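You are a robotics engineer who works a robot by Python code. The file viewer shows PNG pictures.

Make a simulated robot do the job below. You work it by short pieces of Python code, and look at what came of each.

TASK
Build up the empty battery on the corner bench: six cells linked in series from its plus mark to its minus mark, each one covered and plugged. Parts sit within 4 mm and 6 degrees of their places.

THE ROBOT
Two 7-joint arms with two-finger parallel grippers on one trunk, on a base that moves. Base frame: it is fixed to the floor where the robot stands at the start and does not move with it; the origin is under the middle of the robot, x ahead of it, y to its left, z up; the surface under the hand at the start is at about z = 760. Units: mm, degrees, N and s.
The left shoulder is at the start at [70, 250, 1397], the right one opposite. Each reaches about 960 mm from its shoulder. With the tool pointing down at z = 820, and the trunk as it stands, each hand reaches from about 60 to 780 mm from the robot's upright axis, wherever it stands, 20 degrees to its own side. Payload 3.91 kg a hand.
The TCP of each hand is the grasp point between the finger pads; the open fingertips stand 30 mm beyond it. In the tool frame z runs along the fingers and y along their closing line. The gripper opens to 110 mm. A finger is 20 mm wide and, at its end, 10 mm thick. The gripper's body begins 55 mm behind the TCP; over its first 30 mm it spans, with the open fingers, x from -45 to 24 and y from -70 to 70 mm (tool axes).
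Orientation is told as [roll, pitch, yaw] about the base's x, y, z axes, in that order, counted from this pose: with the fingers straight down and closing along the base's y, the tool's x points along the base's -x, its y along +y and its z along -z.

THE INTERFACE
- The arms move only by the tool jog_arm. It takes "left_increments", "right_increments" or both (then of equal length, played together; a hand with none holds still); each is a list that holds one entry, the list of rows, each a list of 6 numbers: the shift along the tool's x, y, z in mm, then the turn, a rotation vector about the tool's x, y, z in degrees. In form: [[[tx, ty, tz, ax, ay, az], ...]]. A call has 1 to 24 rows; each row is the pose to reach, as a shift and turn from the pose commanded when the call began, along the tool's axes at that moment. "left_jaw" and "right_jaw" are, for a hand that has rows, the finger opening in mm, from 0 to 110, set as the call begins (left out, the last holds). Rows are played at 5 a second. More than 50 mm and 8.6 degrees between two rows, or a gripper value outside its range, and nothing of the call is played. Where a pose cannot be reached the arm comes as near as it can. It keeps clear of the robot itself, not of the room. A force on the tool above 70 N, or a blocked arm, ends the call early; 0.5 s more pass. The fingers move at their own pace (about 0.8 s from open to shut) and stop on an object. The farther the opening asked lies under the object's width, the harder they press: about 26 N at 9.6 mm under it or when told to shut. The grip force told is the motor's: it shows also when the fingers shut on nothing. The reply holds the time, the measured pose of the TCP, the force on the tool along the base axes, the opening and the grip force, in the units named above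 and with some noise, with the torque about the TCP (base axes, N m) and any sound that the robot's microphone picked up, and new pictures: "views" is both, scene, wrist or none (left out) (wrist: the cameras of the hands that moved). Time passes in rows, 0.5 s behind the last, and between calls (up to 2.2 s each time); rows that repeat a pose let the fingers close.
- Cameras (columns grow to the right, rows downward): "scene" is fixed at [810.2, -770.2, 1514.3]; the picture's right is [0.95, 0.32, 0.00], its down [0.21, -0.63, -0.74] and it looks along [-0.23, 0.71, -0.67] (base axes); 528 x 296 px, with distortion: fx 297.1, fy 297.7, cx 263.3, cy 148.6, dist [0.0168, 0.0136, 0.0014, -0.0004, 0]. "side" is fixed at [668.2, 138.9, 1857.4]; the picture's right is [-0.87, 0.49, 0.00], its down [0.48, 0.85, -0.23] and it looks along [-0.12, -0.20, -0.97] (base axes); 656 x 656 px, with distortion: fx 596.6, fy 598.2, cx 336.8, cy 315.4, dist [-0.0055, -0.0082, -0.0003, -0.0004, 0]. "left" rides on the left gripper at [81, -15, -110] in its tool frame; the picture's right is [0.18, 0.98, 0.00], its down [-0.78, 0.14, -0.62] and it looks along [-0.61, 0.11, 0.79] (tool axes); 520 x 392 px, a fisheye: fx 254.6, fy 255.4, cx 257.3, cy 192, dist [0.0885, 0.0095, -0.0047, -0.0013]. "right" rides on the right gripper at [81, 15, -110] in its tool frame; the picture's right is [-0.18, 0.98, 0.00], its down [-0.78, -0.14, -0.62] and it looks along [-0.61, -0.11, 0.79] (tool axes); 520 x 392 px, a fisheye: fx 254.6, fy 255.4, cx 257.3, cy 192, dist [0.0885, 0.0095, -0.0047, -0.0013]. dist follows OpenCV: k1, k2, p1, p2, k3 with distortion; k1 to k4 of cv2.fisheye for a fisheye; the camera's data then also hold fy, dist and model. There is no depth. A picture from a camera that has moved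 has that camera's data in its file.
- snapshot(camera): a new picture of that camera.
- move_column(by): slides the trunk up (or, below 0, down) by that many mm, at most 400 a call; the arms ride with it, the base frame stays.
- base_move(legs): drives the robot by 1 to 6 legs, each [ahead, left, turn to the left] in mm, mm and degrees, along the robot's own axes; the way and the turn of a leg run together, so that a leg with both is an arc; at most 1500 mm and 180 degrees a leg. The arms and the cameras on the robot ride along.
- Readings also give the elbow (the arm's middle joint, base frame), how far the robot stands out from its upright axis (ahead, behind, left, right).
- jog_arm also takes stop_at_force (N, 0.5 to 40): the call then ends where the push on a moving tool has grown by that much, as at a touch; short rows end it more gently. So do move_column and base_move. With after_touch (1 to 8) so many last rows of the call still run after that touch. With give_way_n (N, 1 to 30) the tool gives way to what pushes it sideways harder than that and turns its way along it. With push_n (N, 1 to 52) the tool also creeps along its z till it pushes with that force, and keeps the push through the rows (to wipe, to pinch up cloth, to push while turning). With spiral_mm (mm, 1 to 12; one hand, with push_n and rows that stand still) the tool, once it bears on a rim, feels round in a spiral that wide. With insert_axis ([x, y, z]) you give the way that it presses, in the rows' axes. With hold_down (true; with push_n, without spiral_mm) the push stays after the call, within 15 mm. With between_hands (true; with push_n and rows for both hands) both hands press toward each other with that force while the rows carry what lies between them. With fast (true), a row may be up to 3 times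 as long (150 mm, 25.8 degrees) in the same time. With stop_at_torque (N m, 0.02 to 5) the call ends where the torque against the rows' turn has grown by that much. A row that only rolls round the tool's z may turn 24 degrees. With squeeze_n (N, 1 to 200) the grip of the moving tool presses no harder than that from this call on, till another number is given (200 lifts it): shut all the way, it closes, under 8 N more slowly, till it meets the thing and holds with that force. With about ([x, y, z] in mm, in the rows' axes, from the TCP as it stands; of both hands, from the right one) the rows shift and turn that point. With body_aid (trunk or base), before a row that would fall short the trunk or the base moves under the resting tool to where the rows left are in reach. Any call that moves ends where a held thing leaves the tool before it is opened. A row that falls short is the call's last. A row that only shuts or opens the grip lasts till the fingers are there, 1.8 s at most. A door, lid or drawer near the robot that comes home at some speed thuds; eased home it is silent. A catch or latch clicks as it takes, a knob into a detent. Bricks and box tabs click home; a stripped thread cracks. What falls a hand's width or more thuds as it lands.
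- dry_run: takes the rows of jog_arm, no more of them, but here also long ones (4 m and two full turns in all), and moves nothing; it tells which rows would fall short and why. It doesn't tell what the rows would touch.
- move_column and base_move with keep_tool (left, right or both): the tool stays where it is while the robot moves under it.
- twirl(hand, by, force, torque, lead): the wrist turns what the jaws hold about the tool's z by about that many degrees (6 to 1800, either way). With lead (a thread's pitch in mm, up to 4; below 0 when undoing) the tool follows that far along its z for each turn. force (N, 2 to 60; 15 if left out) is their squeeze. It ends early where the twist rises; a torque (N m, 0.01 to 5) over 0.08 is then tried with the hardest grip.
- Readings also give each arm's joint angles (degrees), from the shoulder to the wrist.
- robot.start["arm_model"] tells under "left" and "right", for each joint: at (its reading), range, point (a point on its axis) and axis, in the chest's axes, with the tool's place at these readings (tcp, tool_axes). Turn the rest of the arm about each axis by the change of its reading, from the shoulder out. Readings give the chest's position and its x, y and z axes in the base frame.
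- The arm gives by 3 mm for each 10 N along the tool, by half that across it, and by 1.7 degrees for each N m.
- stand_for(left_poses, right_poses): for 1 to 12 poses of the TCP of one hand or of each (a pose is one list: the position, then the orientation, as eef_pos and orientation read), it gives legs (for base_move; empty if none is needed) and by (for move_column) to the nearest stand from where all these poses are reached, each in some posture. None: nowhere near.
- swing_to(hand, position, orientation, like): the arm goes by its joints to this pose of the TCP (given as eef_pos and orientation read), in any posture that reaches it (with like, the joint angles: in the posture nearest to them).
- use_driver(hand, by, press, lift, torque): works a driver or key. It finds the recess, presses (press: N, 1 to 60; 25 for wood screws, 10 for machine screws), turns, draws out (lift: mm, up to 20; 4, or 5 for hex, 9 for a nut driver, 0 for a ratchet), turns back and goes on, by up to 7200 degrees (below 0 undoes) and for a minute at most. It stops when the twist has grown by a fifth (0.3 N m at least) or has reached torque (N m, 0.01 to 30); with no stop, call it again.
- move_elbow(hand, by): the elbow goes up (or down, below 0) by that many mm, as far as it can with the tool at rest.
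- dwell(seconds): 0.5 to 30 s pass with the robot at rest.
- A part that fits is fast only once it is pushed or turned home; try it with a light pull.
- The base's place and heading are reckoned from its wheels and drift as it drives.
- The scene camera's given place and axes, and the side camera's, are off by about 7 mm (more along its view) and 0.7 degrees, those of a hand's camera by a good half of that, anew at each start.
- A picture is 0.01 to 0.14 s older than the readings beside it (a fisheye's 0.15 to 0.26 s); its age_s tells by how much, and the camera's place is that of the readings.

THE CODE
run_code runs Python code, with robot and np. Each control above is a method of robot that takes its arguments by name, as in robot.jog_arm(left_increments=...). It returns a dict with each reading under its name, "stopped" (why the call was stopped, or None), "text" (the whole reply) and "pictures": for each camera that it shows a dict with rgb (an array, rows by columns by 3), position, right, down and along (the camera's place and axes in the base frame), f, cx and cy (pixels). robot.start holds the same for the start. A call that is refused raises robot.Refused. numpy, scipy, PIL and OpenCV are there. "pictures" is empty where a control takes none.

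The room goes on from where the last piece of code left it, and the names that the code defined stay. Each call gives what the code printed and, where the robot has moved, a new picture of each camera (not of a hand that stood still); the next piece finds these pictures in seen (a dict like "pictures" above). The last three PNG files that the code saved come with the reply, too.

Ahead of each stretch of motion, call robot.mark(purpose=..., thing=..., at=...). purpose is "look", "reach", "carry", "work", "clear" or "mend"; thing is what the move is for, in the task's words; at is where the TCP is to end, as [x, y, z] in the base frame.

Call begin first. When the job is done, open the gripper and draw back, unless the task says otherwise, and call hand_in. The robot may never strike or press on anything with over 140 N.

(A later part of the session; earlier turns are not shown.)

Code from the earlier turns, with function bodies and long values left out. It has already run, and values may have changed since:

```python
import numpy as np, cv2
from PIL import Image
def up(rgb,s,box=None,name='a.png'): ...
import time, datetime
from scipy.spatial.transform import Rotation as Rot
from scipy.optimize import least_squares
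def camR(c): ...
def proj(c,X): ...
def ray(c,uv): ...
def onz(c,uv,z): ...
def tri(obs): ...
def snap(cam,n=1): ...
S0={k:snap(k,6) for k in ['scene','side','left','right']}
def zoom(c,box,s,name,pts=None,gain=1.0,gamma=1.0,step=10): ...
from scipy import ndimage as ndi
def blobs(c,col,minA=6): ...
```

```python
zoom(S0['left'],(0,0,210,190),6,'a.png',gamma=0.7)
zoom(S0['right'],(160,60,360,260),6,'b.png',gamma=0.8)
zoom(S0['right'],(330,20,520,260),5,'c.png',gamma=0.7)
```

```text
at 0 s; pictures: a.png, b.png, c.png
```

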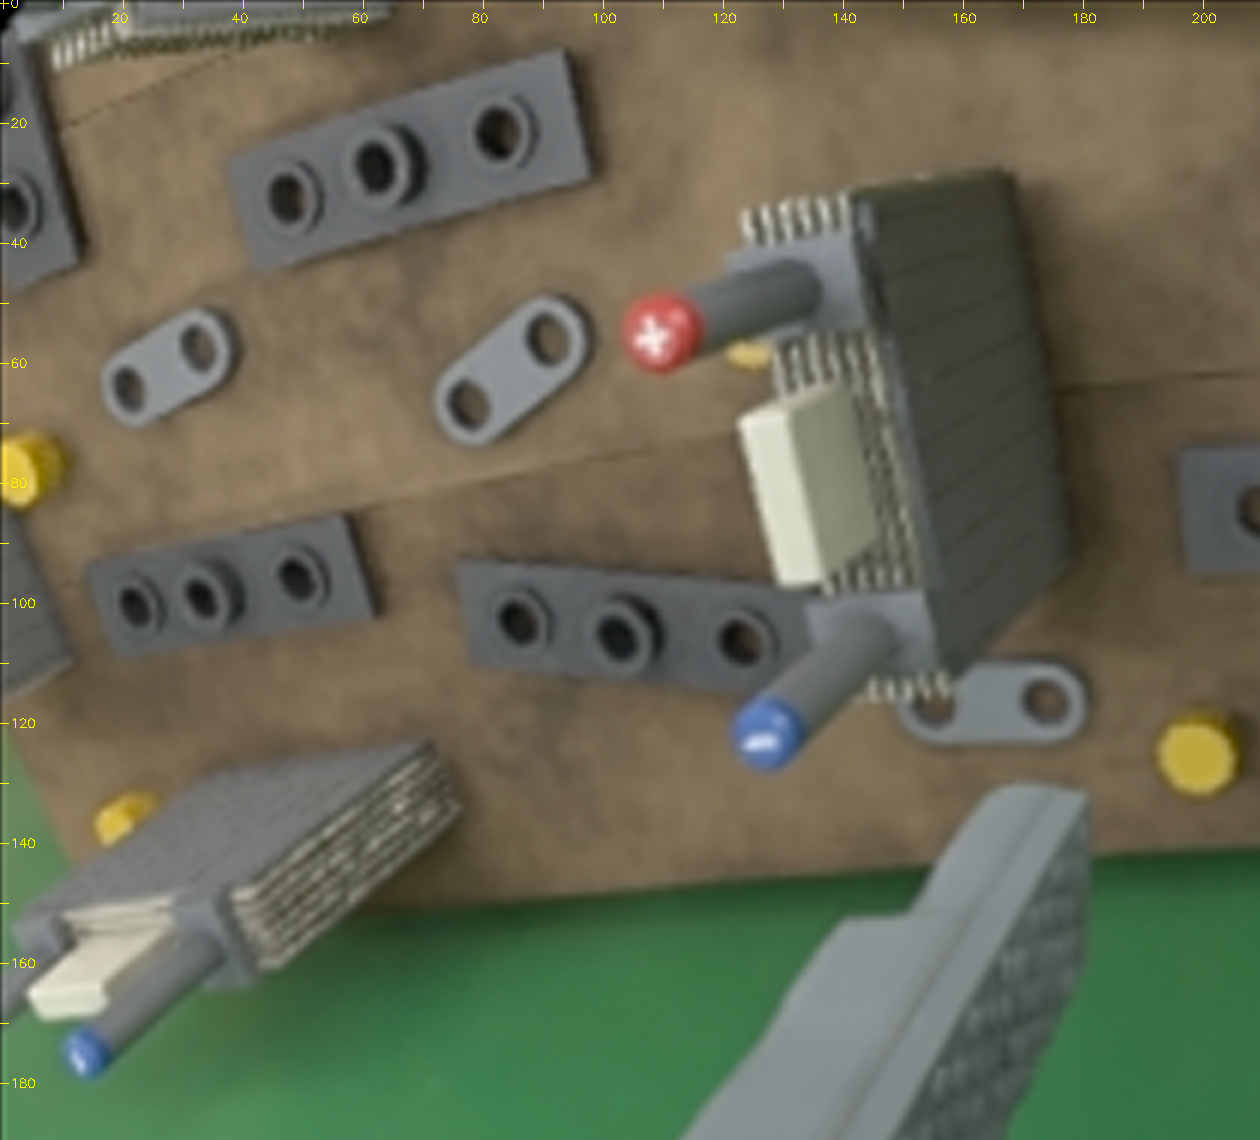

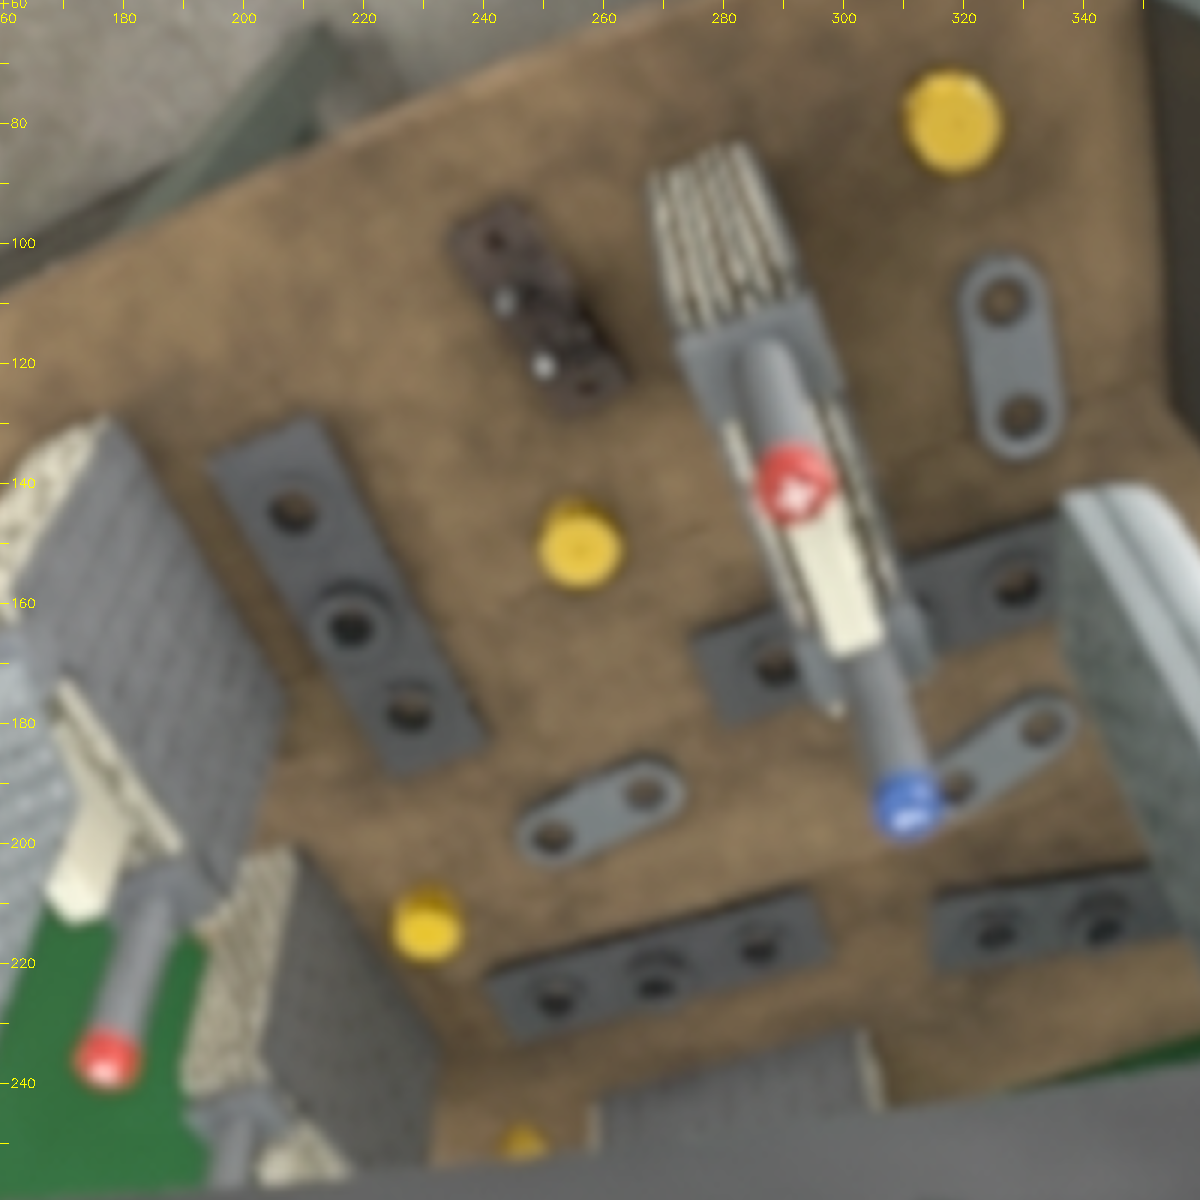

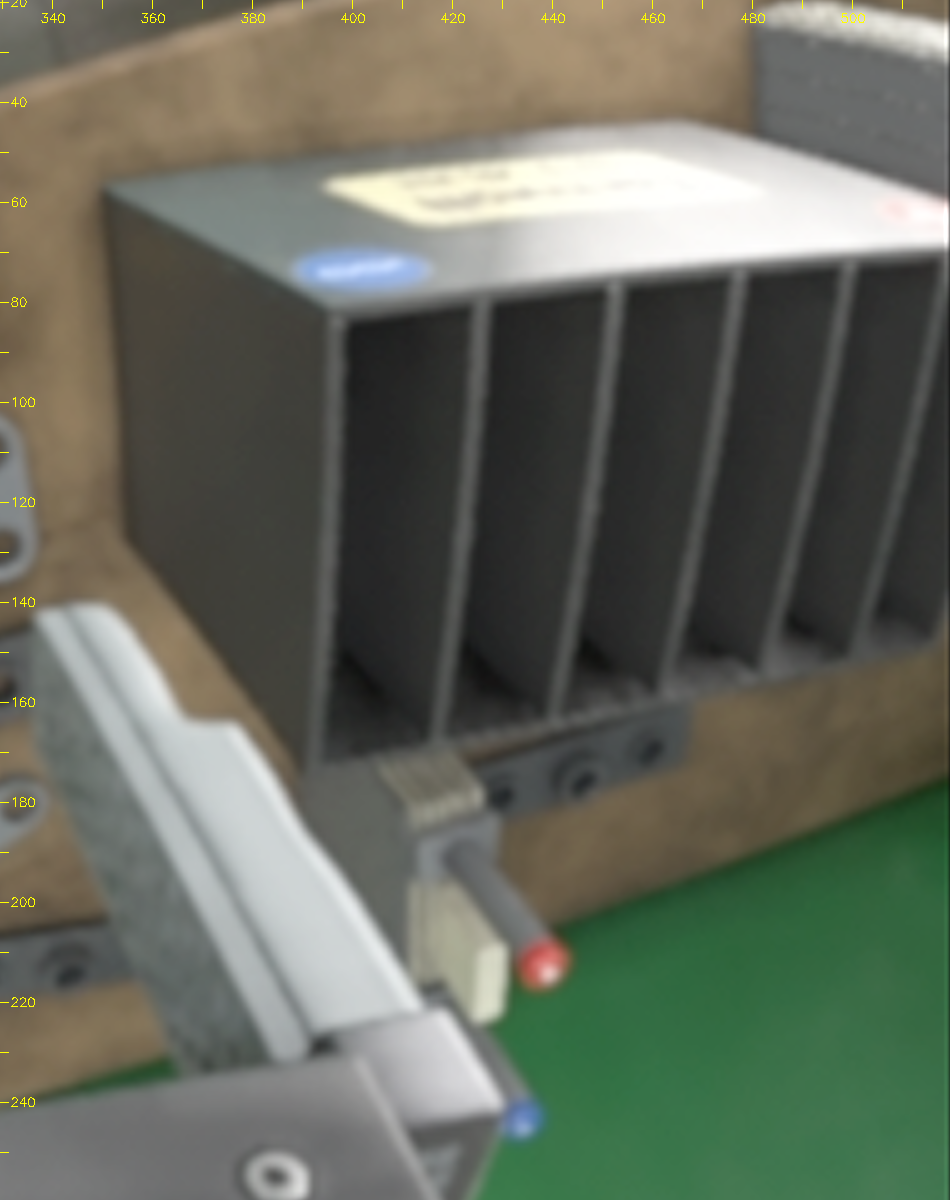

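```python
def Z(x0,y0,s): return lambda X,Y:(x0+(X+0.5)/s-0.5,y0+(Y+0.5)/s-0.5)
OB={k:{} for k in S0}
def add(cam,z,d):
    for k,v in d.items(): OB[cam][k]=z(*v)
add('side',Z(170,110,6),dict(Ab=(390,108),Ar=(154,296),Dr=(909,639),Db=(671,838),P2=(572,827),P3=(1089,987),L1a=(177,944),L1b=(270,1021),L3a=(945,1129),L3b=(845,1203),K1a=(513,572),K1m=(411,648),K1b=(310,739),K3a=(489,1082),K3m=(577,1178)))
add('side',Z(55,170,6),dict(Br=(514,84),Bb=(263,278),Cr=(170,712),Cb=(362,955),P1=(706,467),P6=(281,711),K2a=(614,664),K2m=(689,762),K2b=(775,871)))
add('side',Z(180,320,6),dict(Er=(745,428),Eb=(487,660),P4=(590,357),P5=(460,1009),L2a=(327,98),L2b=(441,152),L4a=(318,720),L4b=(397,830),K4a=(132,250),K4m=(191,370),K4b=(261,497),K3b=(608,20),K5a=(727,904),K5m=(819,1021),K6a=(1040,843),K6m=(1146,954)))
add('side',Z(310,260,6),dict(cNR=(476,63),cFR=(55,334),cFL=(583,1112),cNL=(1006,813)))
OB['side']['Fr']=(473.9,451.6); OB['side']['Fb']=(513.4,412.0)
add('scene',Z(180,60,6),dict(Fb=(398,77),Fr=(525,80),Er=(711,301),Eb=(866,311),Dr=(268,503),Db=(442,515),P5=(954,483),P4=(710,592),L4b=(928,552),L4a=(927,596),cNR=(283,353),cFR=(522,392),cFL=(613,166),cNL=(408,139)))
add('scene',Z(180,160,6),dict(Ab=(160,266),Ar=(373,286),Br=(613,368),Bb=(843,390),Cr=(1070,238),Cb=(1048,80),P2=(415,248),P6=(997,572),L2b=(691,107),L2a=(715,161),L1b=(627,317),K3b=(576,87),K3m=(569,137),K3a=(562,207),K4b=(881,61),K4m=(868,105),K4a=(855,171),K2b=(799,301),K2m=(796,367),K1b=(477,405)))
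add('left',Z(0,0,6),dict(Er=(662,333),Eb=(768,734),Cb=(86,1054),P5=(1197,759),P1=(14,471),L1a=(128,388),L1b=(198,347),L2a=(468,404),L2b=(547,339),L4b=(1043,701),K3a=(287,199),K3m=(375,168),K3b=(497,132),K2a=(136,606),K2m=(200,598),K2b=(297,577),K4a=(518,620),K4m=(618,636),K4b=(741,637)))
add('left',Z(0,0,3),dict(K5a=(631,255),K5m=(703,256),K5b=(775,253),K6a=(704,115),K6m=(779,106),K6b=(857,100)))
add('right',Z(160,60,6),dict(Dr=(795,484),Db=(908,804),Ar=(108,1059),P3=(954,124),P2=(580,550),P1=(428,932),L3a=(1002,300),L3b=(1021,414),L1a=(552,837),L1b=(646,793),L2a=(955,787),L2b=(1041,726),K1a=(292,511),K1m=(351,627),K1b=(409,714),K2a=(555,1001),K2m=(655,987),K2b=(759,949),K3a=(776,667),K3b=(1017,585),K4a=(995,935),K4m=(1103,929)))
add('right',Z(330,20,5),dict(Er=(543,963),Eb=(520,1117),cNR=(328,307),cFR=(305,772)))
def adj(c,p):
    c=dict(c); R=Rot.from_rotvec(np.radians(p[3:6])).as_matrix()
    Rc=R@camR(c); c['position']=c['position']+p[:3]@camR(c); c['right'],c['down'],c['along']=Rc; return c
cams=['side','scene','left','right']
names=sorted(n for n in set(sum([list(v) for v in OB.values()],[])) if sum(n in OB[c] for c in cams)>=2)
X0=np.array([tri([(S0[c],OB[c][n]) for c in cams if n in OB[c]])[0] for n in names])
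sig={'side':(4,4,7,.45,.45,.45),'scene':(4,4,7,.45,.45,.45),'left':(2,2,4,.25,.25,.25),'right':(2,2,4,.25,.25,.25)}
def res(p):
    r=[];X=p[24:].reshape(-1,3)
    for i,c in enumerate(cams):
        cc=adj(S0[c],p[6*i:6*i+6]); idx=[j for j,n in enumerate(names) if n in OB[c]]
        r+=list(((proj(cc,X[idx])-np.array([OB[c][names[j]] for j in idx]))/0.35).ravel())
        r+=list(p[6*i:6*i+6]/np.array(sig[c]))
    for grp in ([n for n in names if n[0] in 'ABCDEF'],[n for n in names if n[0]=='P'],[n for n in names if n[0]=='L'],[n for n in names if n[0]=='K' and n[2]!='m'],[n for n in names if n[0]=='K' and n[2]=='m'],[n for n in names if n[0]=='c']):
        z=X[[names.index(n) for n in grp],2]; r+=list((z-z.mean())/0.3)
    return np.array(r)
s=least_squares(res,np.r_[np.zeros(24),X0.ravel()],loss='soft_l1')
print(np.round(s.x[:24].reshape(4,6),2),np.sqrt(np.mean(s.fun**2)))
X=dict(zip(names,s.x[24:].reshape(-1,3)))
C0={c:adj(S0[c],s.x[6*i:6*i+6]) for i,c in enumerate(cams)}
CAL={c:s.x[6*i:6*i+6].copy() for i,c in enumerate(cams)}
np.set_printoptions(suppress=True,precision=1,linewidth=160)
for n in names: print(n,X[n],[ (c,np.round(proj(C0[c],X[n])[0]-OB[c][n],1).tolist()) for c in cams if n in OB[c]])
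cov=np.linalg.inv(s.jac.T@s.jac); print(np.sqrt(np.diag(cov))[24:].reshape(-1,3).mean(0))
```

```text
[[ 0.82  3.04 -0.94  0.16 -0.38 -0.06]
 [-1.56 -0.38 -9.3   0.52  0.15  0.46]
 [-9.04  1.08  1.01 -0.03  0.27  0.42]
 [ 1.69 -2.25 -1.18 -0.1  -0.76  0.05]] 0.5451901928220496
Ab [ 545.8 -411.6  948.5] [('side', [-0.1, 0.1]), ('scene', [-0.2, 0.0])]
Ar [ 629.2 -392.7  948.4] [('side', [0.0, -0.0]), ('scene', [0.1, -0.2]), ('right', [-0.1, 0.0])]
Bb [ 811.8 -379.5  948.4] [('side', [-0.0, -0.1]), ('scene', [0.0, -0.1])]
Br [ 728.2 -397.8  948.4] [('side', [-0.1, -0.1]), ('scene', [0.0, -0.3])]
Cb [ 867.2 -195.5  948.5] [('side', [0.0, -0.1]), ('scene', [0.1, 0.0]), ('left', [0.2, -0.1])]
Cr [ 884.  -280.   948.4] [('side', [-0.2, 0.0]), ('scene', [-0.2, -0.1])]
Db [ 580.1 -181.9  948.5] [('side', [0.0, 0.1]), ('scene', [0.0, 0.2]), ('right', [0.0, -0.1])]
Dr [ 496.8 -200.2  948.5] [('side', [-0.0, 0.1]), ('scene', [-0.0, -0.0]), ('right', [-0.0, -0.0])]
Eb [742.6  52.6 948.5] [('side', [-0.0, -0.0]), ('scene', [0.1, 0.1]), ('left', [-0.0, 0.0]), ('right', [0.1, -0.1])]
Er [658.9  34.2 948.6] [('side', [-0.1, 0.1]), ('scene', [-0.1, 0.0]), ('left', [-0.0, 0.0]), ('right', [-0.1, -0.2])]
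Fb [398.9 218.9 948.4] [('side', [-0.1, 0.1]), ('scene', [-0.5, -0.6])]
Fr [482.4 238.3 948.5] [('side', [-0.0, 0.1]), ('scene', [-0.2, 0.0])]
K1a [ 564.6 -347.   779.6] [('side', [0.1, 0.0]), ('right', [-0.1, 0.1])]
K1b [ 648.1 -328.3  779.6] [('side', [-0.0, 0.1]), ('scene', [-0.1, 0.1]), ('right', [-0.0, -0.1])]
K1m [ 606.1 -337.3  786.2] [('side', [-0.1, 0.0]), ('right', [0.0, -0.1])]
K2a [ 796.5 -303.8  779.6] [('side', [-0.1, 0.0]), ('left', [-0.1, -0.1]), ('right', [0.1, 0.1])]
K2b [ 781.9 -219.2  779.6] [('side', [0.0, -0.0]), ('scene', [0.1, 0.2]), ('left', [0.0, 0.0]), ('right', [0.1, -0.1])]
K2m [ 789.  -261.7  786.2] [('side', [-0.1, -0.3]), ('scene', [0.3, 0.0]), ('left', [0.1, -0.2]), ('right', [0.2, -0.0])]
K3a [ 651.5 -200.1  779.6] [('side', [-0.2, -0.1]), ('scene', [0.2, -0.1]), ('left', [-0.0, -0.2]), ('right', [0.1, -0.0])]
K3b [ 632.8 -116.4  779.6] [('side', [0.0, 0.0]), ('scene', [-0.0, 0.0]), ('left', [0.0, -0.1]), ('right', [-0.1, 0.1])]
K3m [ 642.2 -157.6  786.2] [('side', [-0.2, -0.2]), ('scene', [0.3, -0.2]), ('left', [0.2, -0.2])]
K4a [ 792.4 -125.2  779.6] [('side', [0.0, -0.1]), ('scene', [-0.0, -0.1]), ('left', [0.1, 0.2]), ('right', [-0.1, -0.2])]
K4b [791.9 -39.6 779.5] [('side', [0.3, -0.2]), ('scene', [0.1, -0.1]), ('left', [-0.0, 0.6])]
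K4m [792.1 -82.2 786.2] [('side', [0.3, -0.1]), ('scene', [0.4, 0.1]), ('left', [-0.1, 0.1]), ('right', [0.0, -0.0])]
K5a [728.4 132.3 779.6] [('side', [-0.0, -0.0]), ('left', [0.0, -0.0])]
K5m [720.7 174.7 786.2] [('side', [0.2, 0.3]), ('left', [-0.5, -0.0])]
K6a [640.9 163.5 779.6] [('side', [-0.0, 0.5]), ('left', [-0.3, -0.2])]
K6m [629.2 204.4 786.2] [('side', [0.1, -0.3]), ('left', [0.1, 0.2])]
L1a [ 715.7 -290.2  774.2] [('side', [0.1, -0.0]), ('left', [-0.0, 0.1]), ('right', [-0.0, -0.0])]
L1b [ 701.5 -252.8  774.3] [('side', [0.2, 0.1]), ('scene', [-0.0, 0.1]), ('left', [-0.0, 0.1]), ('right', [-0.1, 0.0])]
L2a [ 719.5 -138.9  774.2] [('side', [0.1, -0.0]), ('scene', [0.1, 0.0]), ('left', [-0.0, -0.0]), ('right', [-0.0, 0.1])]
L2b [ 697.1 -106.3  774.3] [('side', [0.1, 0.2]), ('scene', [-0.1, 0.3]), ('left', [-0.1, -0.1]), ('right', [0.0, 0.1])]
L3a [ 533.9 -117.4  774.2] [('side', [0.1, -0.1]), ('right', [0.0, 0.1])]
L3b [ 572.9 -112.3  774.2] [('side', [0.0, -0.1]), ('right', [0.1, 0.1])]
L4a [808.4  26.3 774.3] [('side', [0.0, 0.1]), ('scene', [-0.0, 0.2])]
L4b [802.7  65.4 774.3] [('side', [-0.1, -0.2]), ('scene', [-0.1, 0.1]), ('left', [0.4, 0.1])]
P1 [ 742.  -343.7  788.5] [('side', [0.1, 0.2]), ('left', [-0.0, 0.1]), ('right', [-0.2, 0.0])]
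P2 [ 590.1 -257.6  788.6] [('side', [-0.1, 0.1]), ('scene', [-0.0, 0.1]), ('right', [0.0, -0.2])]
P3 [ 474.1 -131.8  788.5] [('side', [0.1, -0.1]), ('right', [0.1, 0.1])]
P4 [687.  -26.4 788.5] [('side', [-0.0, 0.0]), ('scene', [-0.1, -0.0])]
P5 [808.8 119.9 788.5] [('side', [-0.1, 0.0]), ('scene', [0.1, -0.1]), ('left', [0.0, -0.2])]
P6 [ 891.9 -337.5  788.5] [('side', [-0.2, 0.0]), ('scene', [-0.3, -0.1])]
cFL [562.2 180.9 932.9] [('side', [0.0, -0.1]), ('scene', [0.4, -0.1])]
cFR [579.3 -60.6 932.9] [('side', [0.3, 0.0]), ('scene', [-0.3, 0.4]), ('right', [0.0, 0.5])]
cNL [428.3 170.7 932.9] [('side', [0.0, -0.1]), ('scene', [0.5, -0.3])]
cNR [444.5 -69.7 933.1] [('side', [-0.2, 0.4]), ('scene', [-0.3, 0.2]), ('right', [-0.1, -0.2])]
[2.6 3.2 4.1]
at 0 s; pictures: none, as the robot has not moved
```

```python
sa,sb,sc_,sd=Z(170,110,6),Z(55,170,6),Z(180,320,6),Z(310,260,6)
na,nb=Z(180,60,6),Z(180,160,6); la=Z(0,0,6); rb=Z(160,60,6); rc=Z(330,20,5)
def T(**k): 
    X_,e=tri([(C0[c],v) for c,v in k.items()]); return X_,[q.tolist() for q in e]
print('bench NR',T(side=sa(476,143),scene=nb(30,652),right=Z(120,50,4)(42,308)))
print('bench FR',T(side=sb(18,690),scene=nb(1152,785)))
print('bench FL',T(scene=na(972,170),left=Z(0,0,3)(1197,415)))
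print('case bottom NR',onz(C0['right'],rc(104,188),769),onz(C0['right'],rc(104,188),765))
print('case bottom FR',T(scene=na(520,612),right=rc(127,545)))
print('tab E top corners',T(side=sc_(677,487),left=la(738,420)),T(side=sc_(701,515),left=la(787,401)),T(side=sc_(558,592),left=la(780,587)),T(side=sc_(583,621),left=la(822,582)))
print('tab A',T(side=sa(333,208),scene=nb(224,321)),T(side=sa(232,287),scene=nb(322,327)))
for nm,zz,pts in [('K1',775,[sa(538,486),sa(617,570),sa(289,838),sa(210,755)]),('K4',775,[sc_(152,149),sc_(362,545),sc_(249,602),sc_(42,210)])]:
    p=onz(C0['side'],pts,zz); print(nm,p,[np.linalg.norm(p[i]-p[(i+1)%4]) for i in range(4)])
print('K3 corner',T(side=sa(484,986),left=la(226,160),right=rb(692,637)),T(side=sa(392,1072),left=la(255,273),right=rb(724,732)))
print('K1 corner',T(side=sa(538,486),right=rb(207,461)),T(side=sa(617,570),right=rb(316,416)))
print('E plate top',T(side=sc_(843,450),left=la(868,195)))
print('wall left line',onz(C0['scene'],[na(972,170),na(600,150)],769))
print('bench near edge',onz(C0['side'],[sa(476,143),sa(1200,895),sd(1050,712)],769))
up(S0['scene']['rgb'],2.5,None,'a.png')
up(S0['side']['rgb'],1.8,None,'b.png')
```

```text
bench NR (array([ 500.7, -497.4,  763.4]), [[0.4, 0.3], [-0.5, 0.2], [0.2, 0.7]])
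bench FR (array([ 966.7, -395.9,  764.1]), [[-0.2, 0.1], [-0.2, -0.0]])
bench FL (array([763.4, 541.5, 763.2]), [[-0.6, 0.3], [0.2, 1.4]])
case bottom NR [[444.7 -69.3 769. ]] [[445.5 -67.9 765. ]]
case bottom FR (array([581.4, -60.7, 770.1]), [[0.0, -0.0], [-0.1, -0.1]])
tab E top corners (array([681.7,  35.8, 920.9]), [[-0.2, 0.3], [-0.2, -0.4]]) (array([679.3,  44. , 912.7]), [[0.0, -0.0], [0.0, 0.0]]) (array([720.7,  43.3, 918. ]), [[0.1, -0.2], [0.2, 0.2]]) (array([718.8,  53. , 916.7]), [[0.0, -0.1], [0.1, 0.1]])
tab A (array([ 570.2, -409.1,  919.7]), [[0.2, -0.2], [0.2, 0.0]]) (array([ 608. , -400. ,  921.1]), [[-0.2, 0.2], [-0.2, -0.0]])
K1 [[ 543.1 -371.9  775. ]
 [ 534.6 -333.2  775. ]
 [ 669.  -304.   775. ]
 [ 678.2 -341.5  775. ]] [np.float64(39.60697005411834), np.float64(137.5189249128791), np.float64(38.60791124175151), np.float64(138.51527960340863)]
K4 [[ 773.6 -151.2  775. ]
 [ 773.3  -12.7  775. ]
 [ 810.3  -14.5  775. ]
 [ 811.3 -150.9  775. ]] [np.float64(138.43570853927375), np.float64(37.08173095870072), np.float64(136.3919955345229), np.float64(37.73342799015711)]
K3 corner (array([ 638.1, -228.3,  775.4]), [[0.2, 0.6], [-0.1, -0.4], [-0.5, 0.4]]) (array([ 676.4, -219.9,  776.7]), [[-0.5, -0.5], [-0.0, 0.2], [0.5, -0.5]])
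K1 corner (array([ 543.2, -370.3,  777. ]), [[0.2, 0.2], [-0.3, 0.2]]) (array([ 534.8, -331.4,  778. ]), [[0.2, 0.2], [-0.2, 0.1]])
E plate top (array([638.2,  43.6, 868.5]), [[-0.3, 0.5], [-0.2, -0.6]])
wall left line [[766.2 535.  769. ]
 [474.7 466.7 769. ]]
bench near edge [[ 502.  -495.2  769. ]
 [ 424.5 -145.6  769. ]
 [ 357.5  156.8  769. ]]
at 0 s; pictures: a.png, b.png
```

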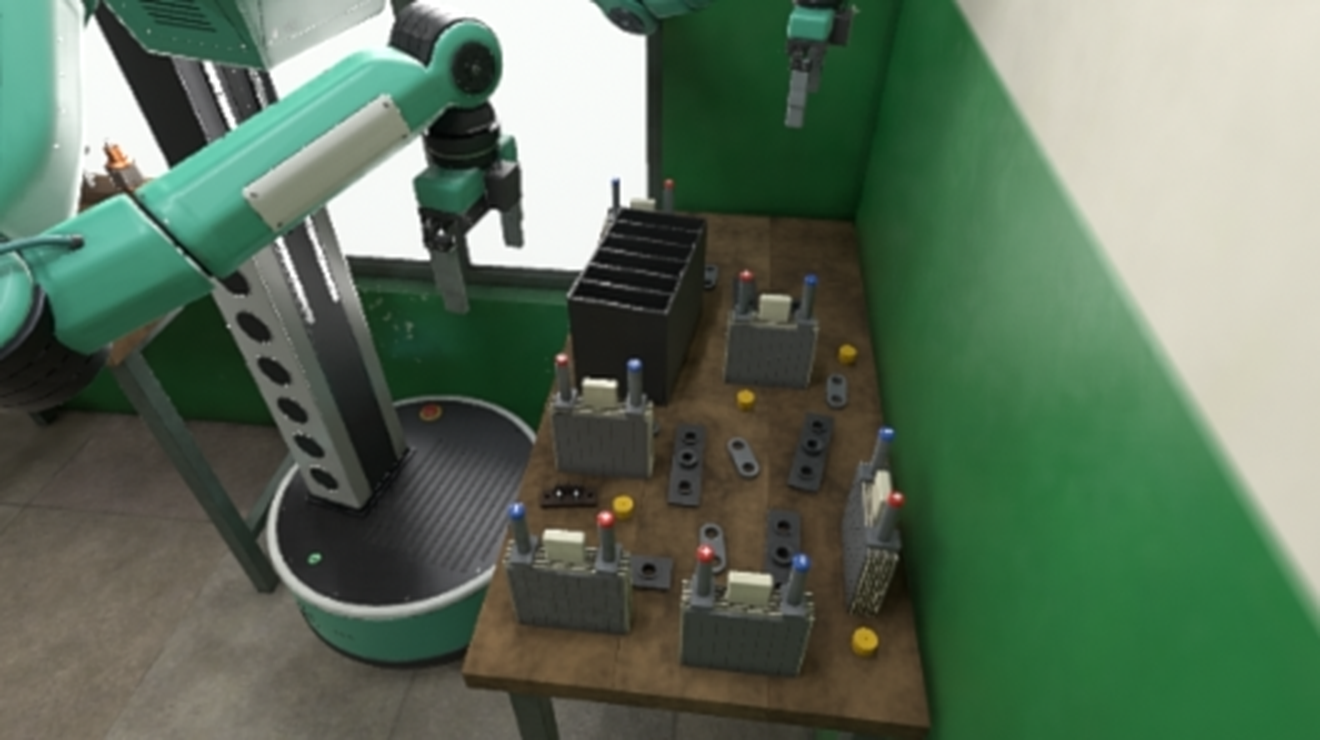

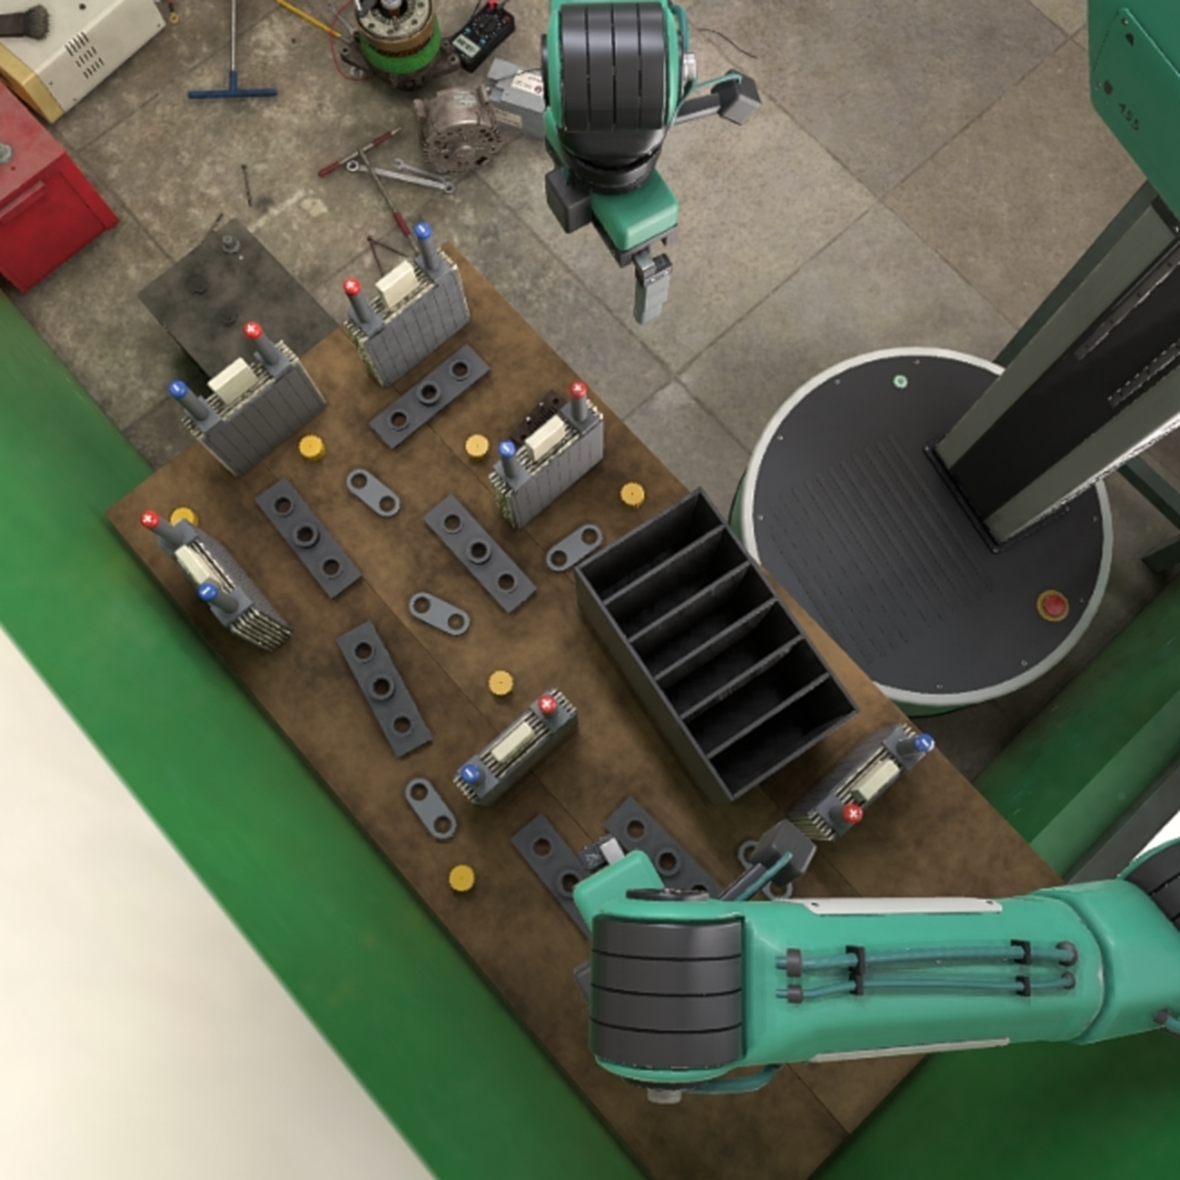

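```python
zoom(S0['scene'],(0,60,280,296),4,'a.png',gamma=0.6,step=20)
zoom(S0['side'],(440,180,656,656),2.6,'b.png',gamma=0.6,step=20)
zoom(S0['right'],(60,0,400,200),3.5,'c.png',gamma=0.6,step=20)
```

```text
at 0 s; pictures: a.png, b.png, c.png
```

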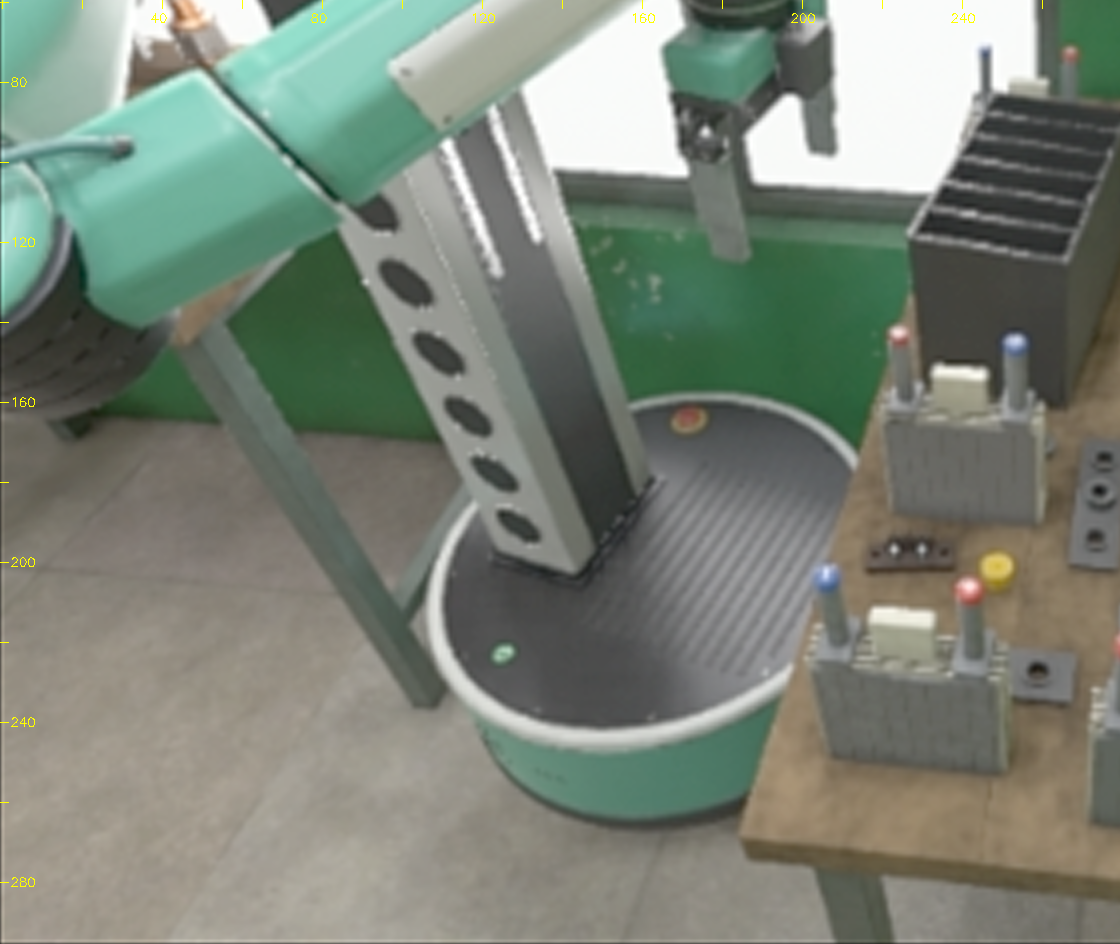

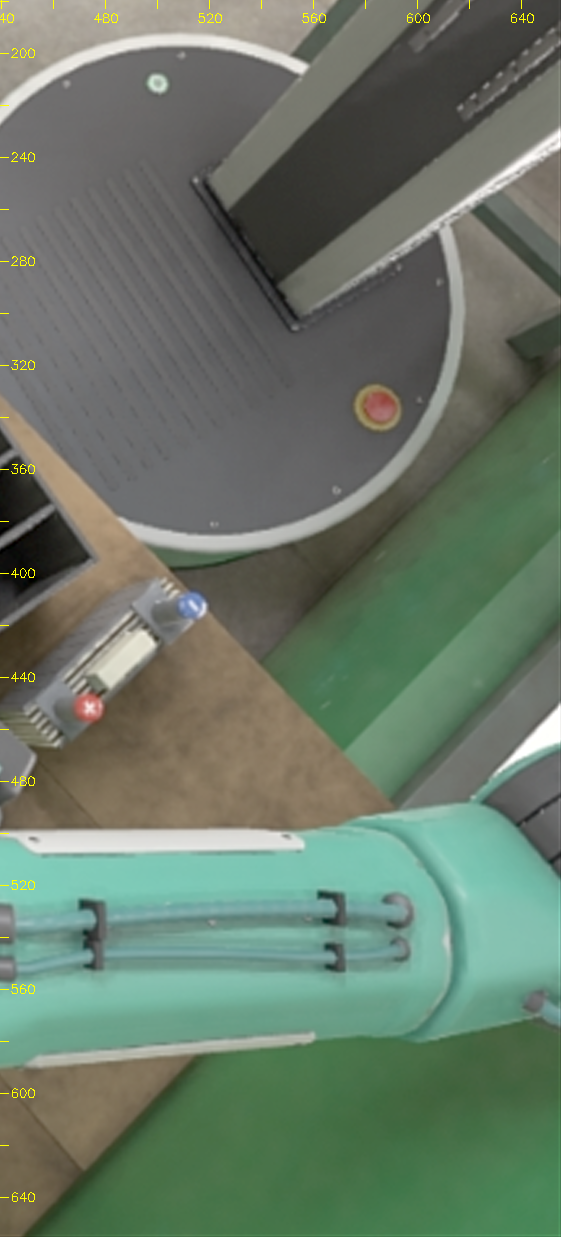

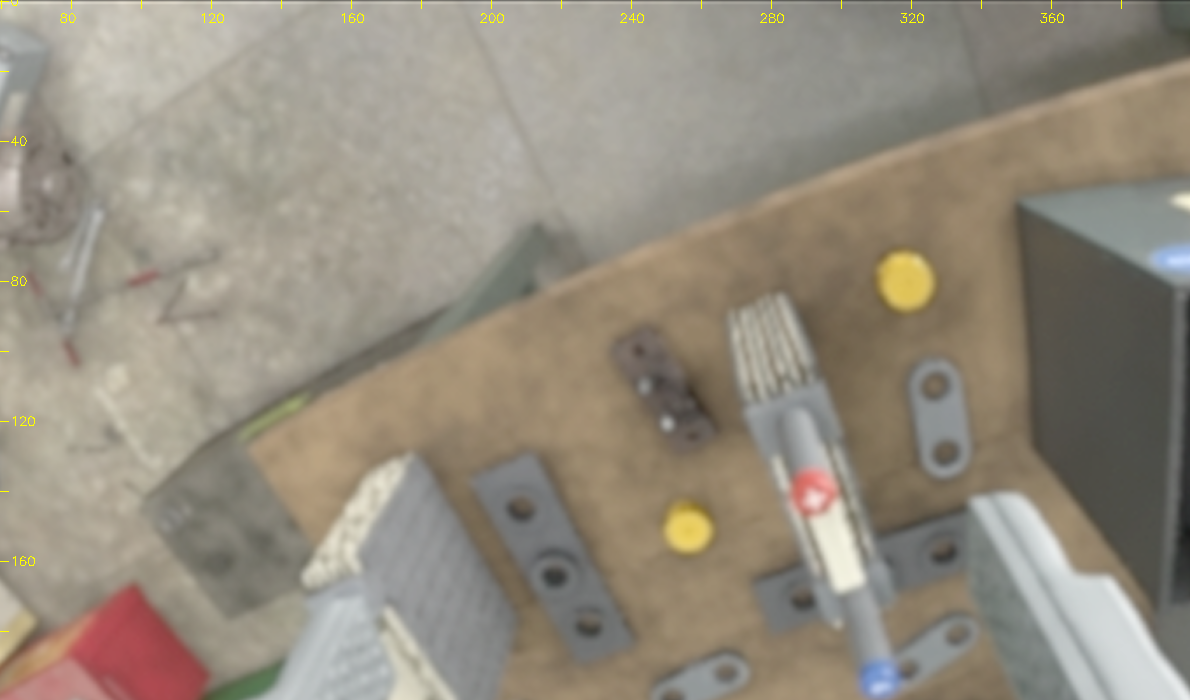

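```python
th=np.radians(12.3); eU=np.array([np.cos(th),np.sin(th),0]); eV=np.array([-np.sin(th),np.cos(th),0])
def uv(p): p=np.atleast_2d(p); return np.stack([p@eU,p@eV,p[:,2]],1)
print('floor line',uv(onz(C0['side'],[(540,434),(656,321)],0)),uv(onz(C0['scene'],[(30,164),(105,170)],0)))
print('bench left end',uv(onz(C0['side'],[(515,586),(449,654)],764)))
print('corners',uv(np.array([[500.7,-497.4,763],[966.7,-395.9,764],[763.4,541.5,763]])))
print('left elbow',uv(np.array([372.7,387.2,1175.6])),'left shoulder',uv(np.array([70,250,1397.])))
for n in ['Cr','Cb','P6','P5','L4a','L4b','K4m','K2m']: print(n,uv(X[n]))
AM=robot.start['arm_model']
def fk(hand,q,chest=None,axes=None):
    m=AM[hand]; R=np.eye(3); t=np.zeros(3); pts=[]
    for i in range(7):
        p=np.array(m['point'][i]); a=np.array(m['axis'][i]); a=a/np.linalg.norm(a)
        pts.append(R@p+t)
        Ri=Rot.from_rotvec(a*np.radians(q[i]-m['at'][i])).as_matrix()
        t=t+R@(p-Ri@p); R=R@Ri
    tcp=R@np.array(m['tcp'])+t; Rt=R@np.array(m['tool_axes']).T
    if chest is None: chest=np.array([5,-1,1396.8])
    if axes is None: axes=np.eye(3)
    A=np.array(axes).T
    return A@tcp+chest,A@Rt,np.array(pts)@A.T+chest
R0=np.diag([-1.,1,-1])
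def ori2R(o): return Rot.from_euler('xyz',o,degrees=True).as_matrix()@R0
def R2ori(R): return Rot.from_matrix(R@R0.T).as_euler('xyz',degrees=True)
st=robot.start
for h in ['left','right']:
    p,R,pts=fk(h,st[h+'_joint angles'],np.array(st['chest position']),st['chest axes']); print(h,p,R2ori(R),pts)
poses=[[587,-402,935,0,0,12],[770,-389,1140,0,0,12],[876,-238,935,0,0,-79],[876,-238,1140,0,0,-79],[440,228,935,0,0,13],[440,228,1140,0,0,13],[721,175,806,0,0,10],[540,280,797,0,0,10],[892,-337,805,0,0,0],[809,120,805,0,0,0],[497,155,1140,0,0,4],[510,-45,1140,0,0,4]]
print(robot.stand_for(right_poses=poses))
print(onz(C0['left'],[Z(0,0,3)(875,0),Z(0,0,3)(948,2)],774),onz(C0['side'],[Z(230,250,3)(562,675),Z(230,250,3)(606,730)],774))
```

```text
floor line [[ 164.9  368.8    0. ]
 [-371.9  374.5    0. ]] [[-1169.4   369.2     0. ]
 [ -626.    371.8     0. ]]
bench left end [[595.1 362.9 764. ]
 [752.6 362.4 764. ]]
corners [[ 383.2 -592.6  763. ]
 [ 860.2 -592.7  764. ]
 [ 861.2  366.4  763. ]]
left elbow [[ 446.6  298.9 1175.6]] left shoulder [[ 121.7  229.3 1397. ]]
Cr [[ 804.  -461.9  948.4]]
Cb [[ 805.6 -375.8  948.5]]
P6 [[ 799.5 -519.8  788.5]]
P5 [[815.8 -55.1 788.5]]
L4a [[ 795.4 -146.5  774.3]]
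L4b [[ 798.3 -107.1  774.3]]
K4m [[ 756.4 -249.1  786.2]]
K2m [[ 715.1 -423.8  786.2]]
left [ 672.6  223.3 1134.4] [-0.1 -0.2 -0. ] [[  69.7  174.  1397.1]
 [  69.7  249.6 1397.2]
 [ 157.   294.3 1328.1]
 [ 374.5  388.2 1177.5]
 [ 478.3  341.5 1215.8]
 [ 672.1  223.5 1324.4]
 [ 672.2  223.4 1269.4]]
right [ 436.7 -236.6 1108.8] [ 0.1 -0.2  0. ] [[  69.7 -174.8 1397.2]
 [  69.7 -250.4 1397.2]
 [ 120.2 -341.5 1337.6]
 [ 255.5 -544.4 1198.5]
 [ 325.  -450.1 1225.2]
 [ 436.3 -236.8 1298.8]
 [ 436.3 -236.8 1243.8]]
{'stopped': None, 'text': 'legs: [[225.0, 0.0, 0.0], [0.0, 0.0, 15.0]]\nby: -300.0', 'legs': [[225.0, 0.0, 0.0], [0.0, 0.0, 15.0]], 'by': -300.0, 'pictures': {}}
[[562.4 244.1 774. ]
 [554.  283.  774. ]] [[554.9 240.3 774. ]
 [548.7 279.4 774. ]]
at 0 s; pictures: scene, side
```

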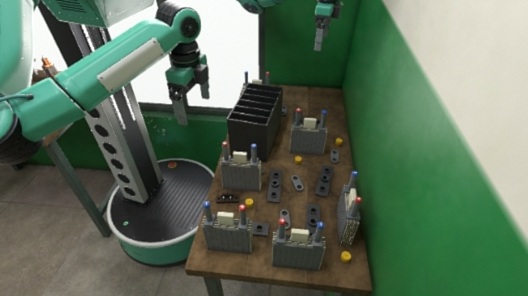

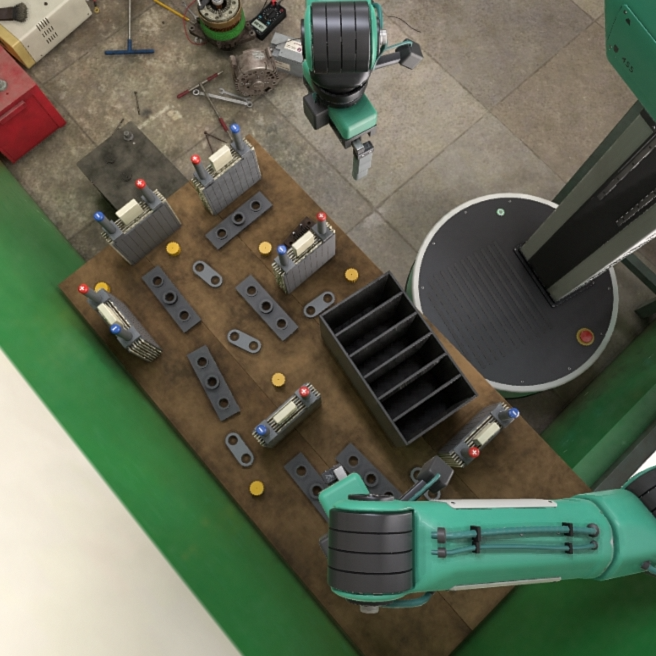

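```python
print('far wall floor',uv(onz(C0['side'],[(0,160),(68,262)],0)))
zoom(S0['right'],(320,130,480,330),6,'a.png',gamma=0.8)
zoom(S0['right'],(60,140,220,340),6,'b.png',gamma=0.8)
zoom(S0['side'],(290,60,390,190),9,'c.png',gamma=0.7)
```

```text
far wall floor [[  869.6 -1495.3     0. ]
 [  912.2 -1043.9    -0. ]]
at 0 s; pictures: a.png, b.png, c.png
```

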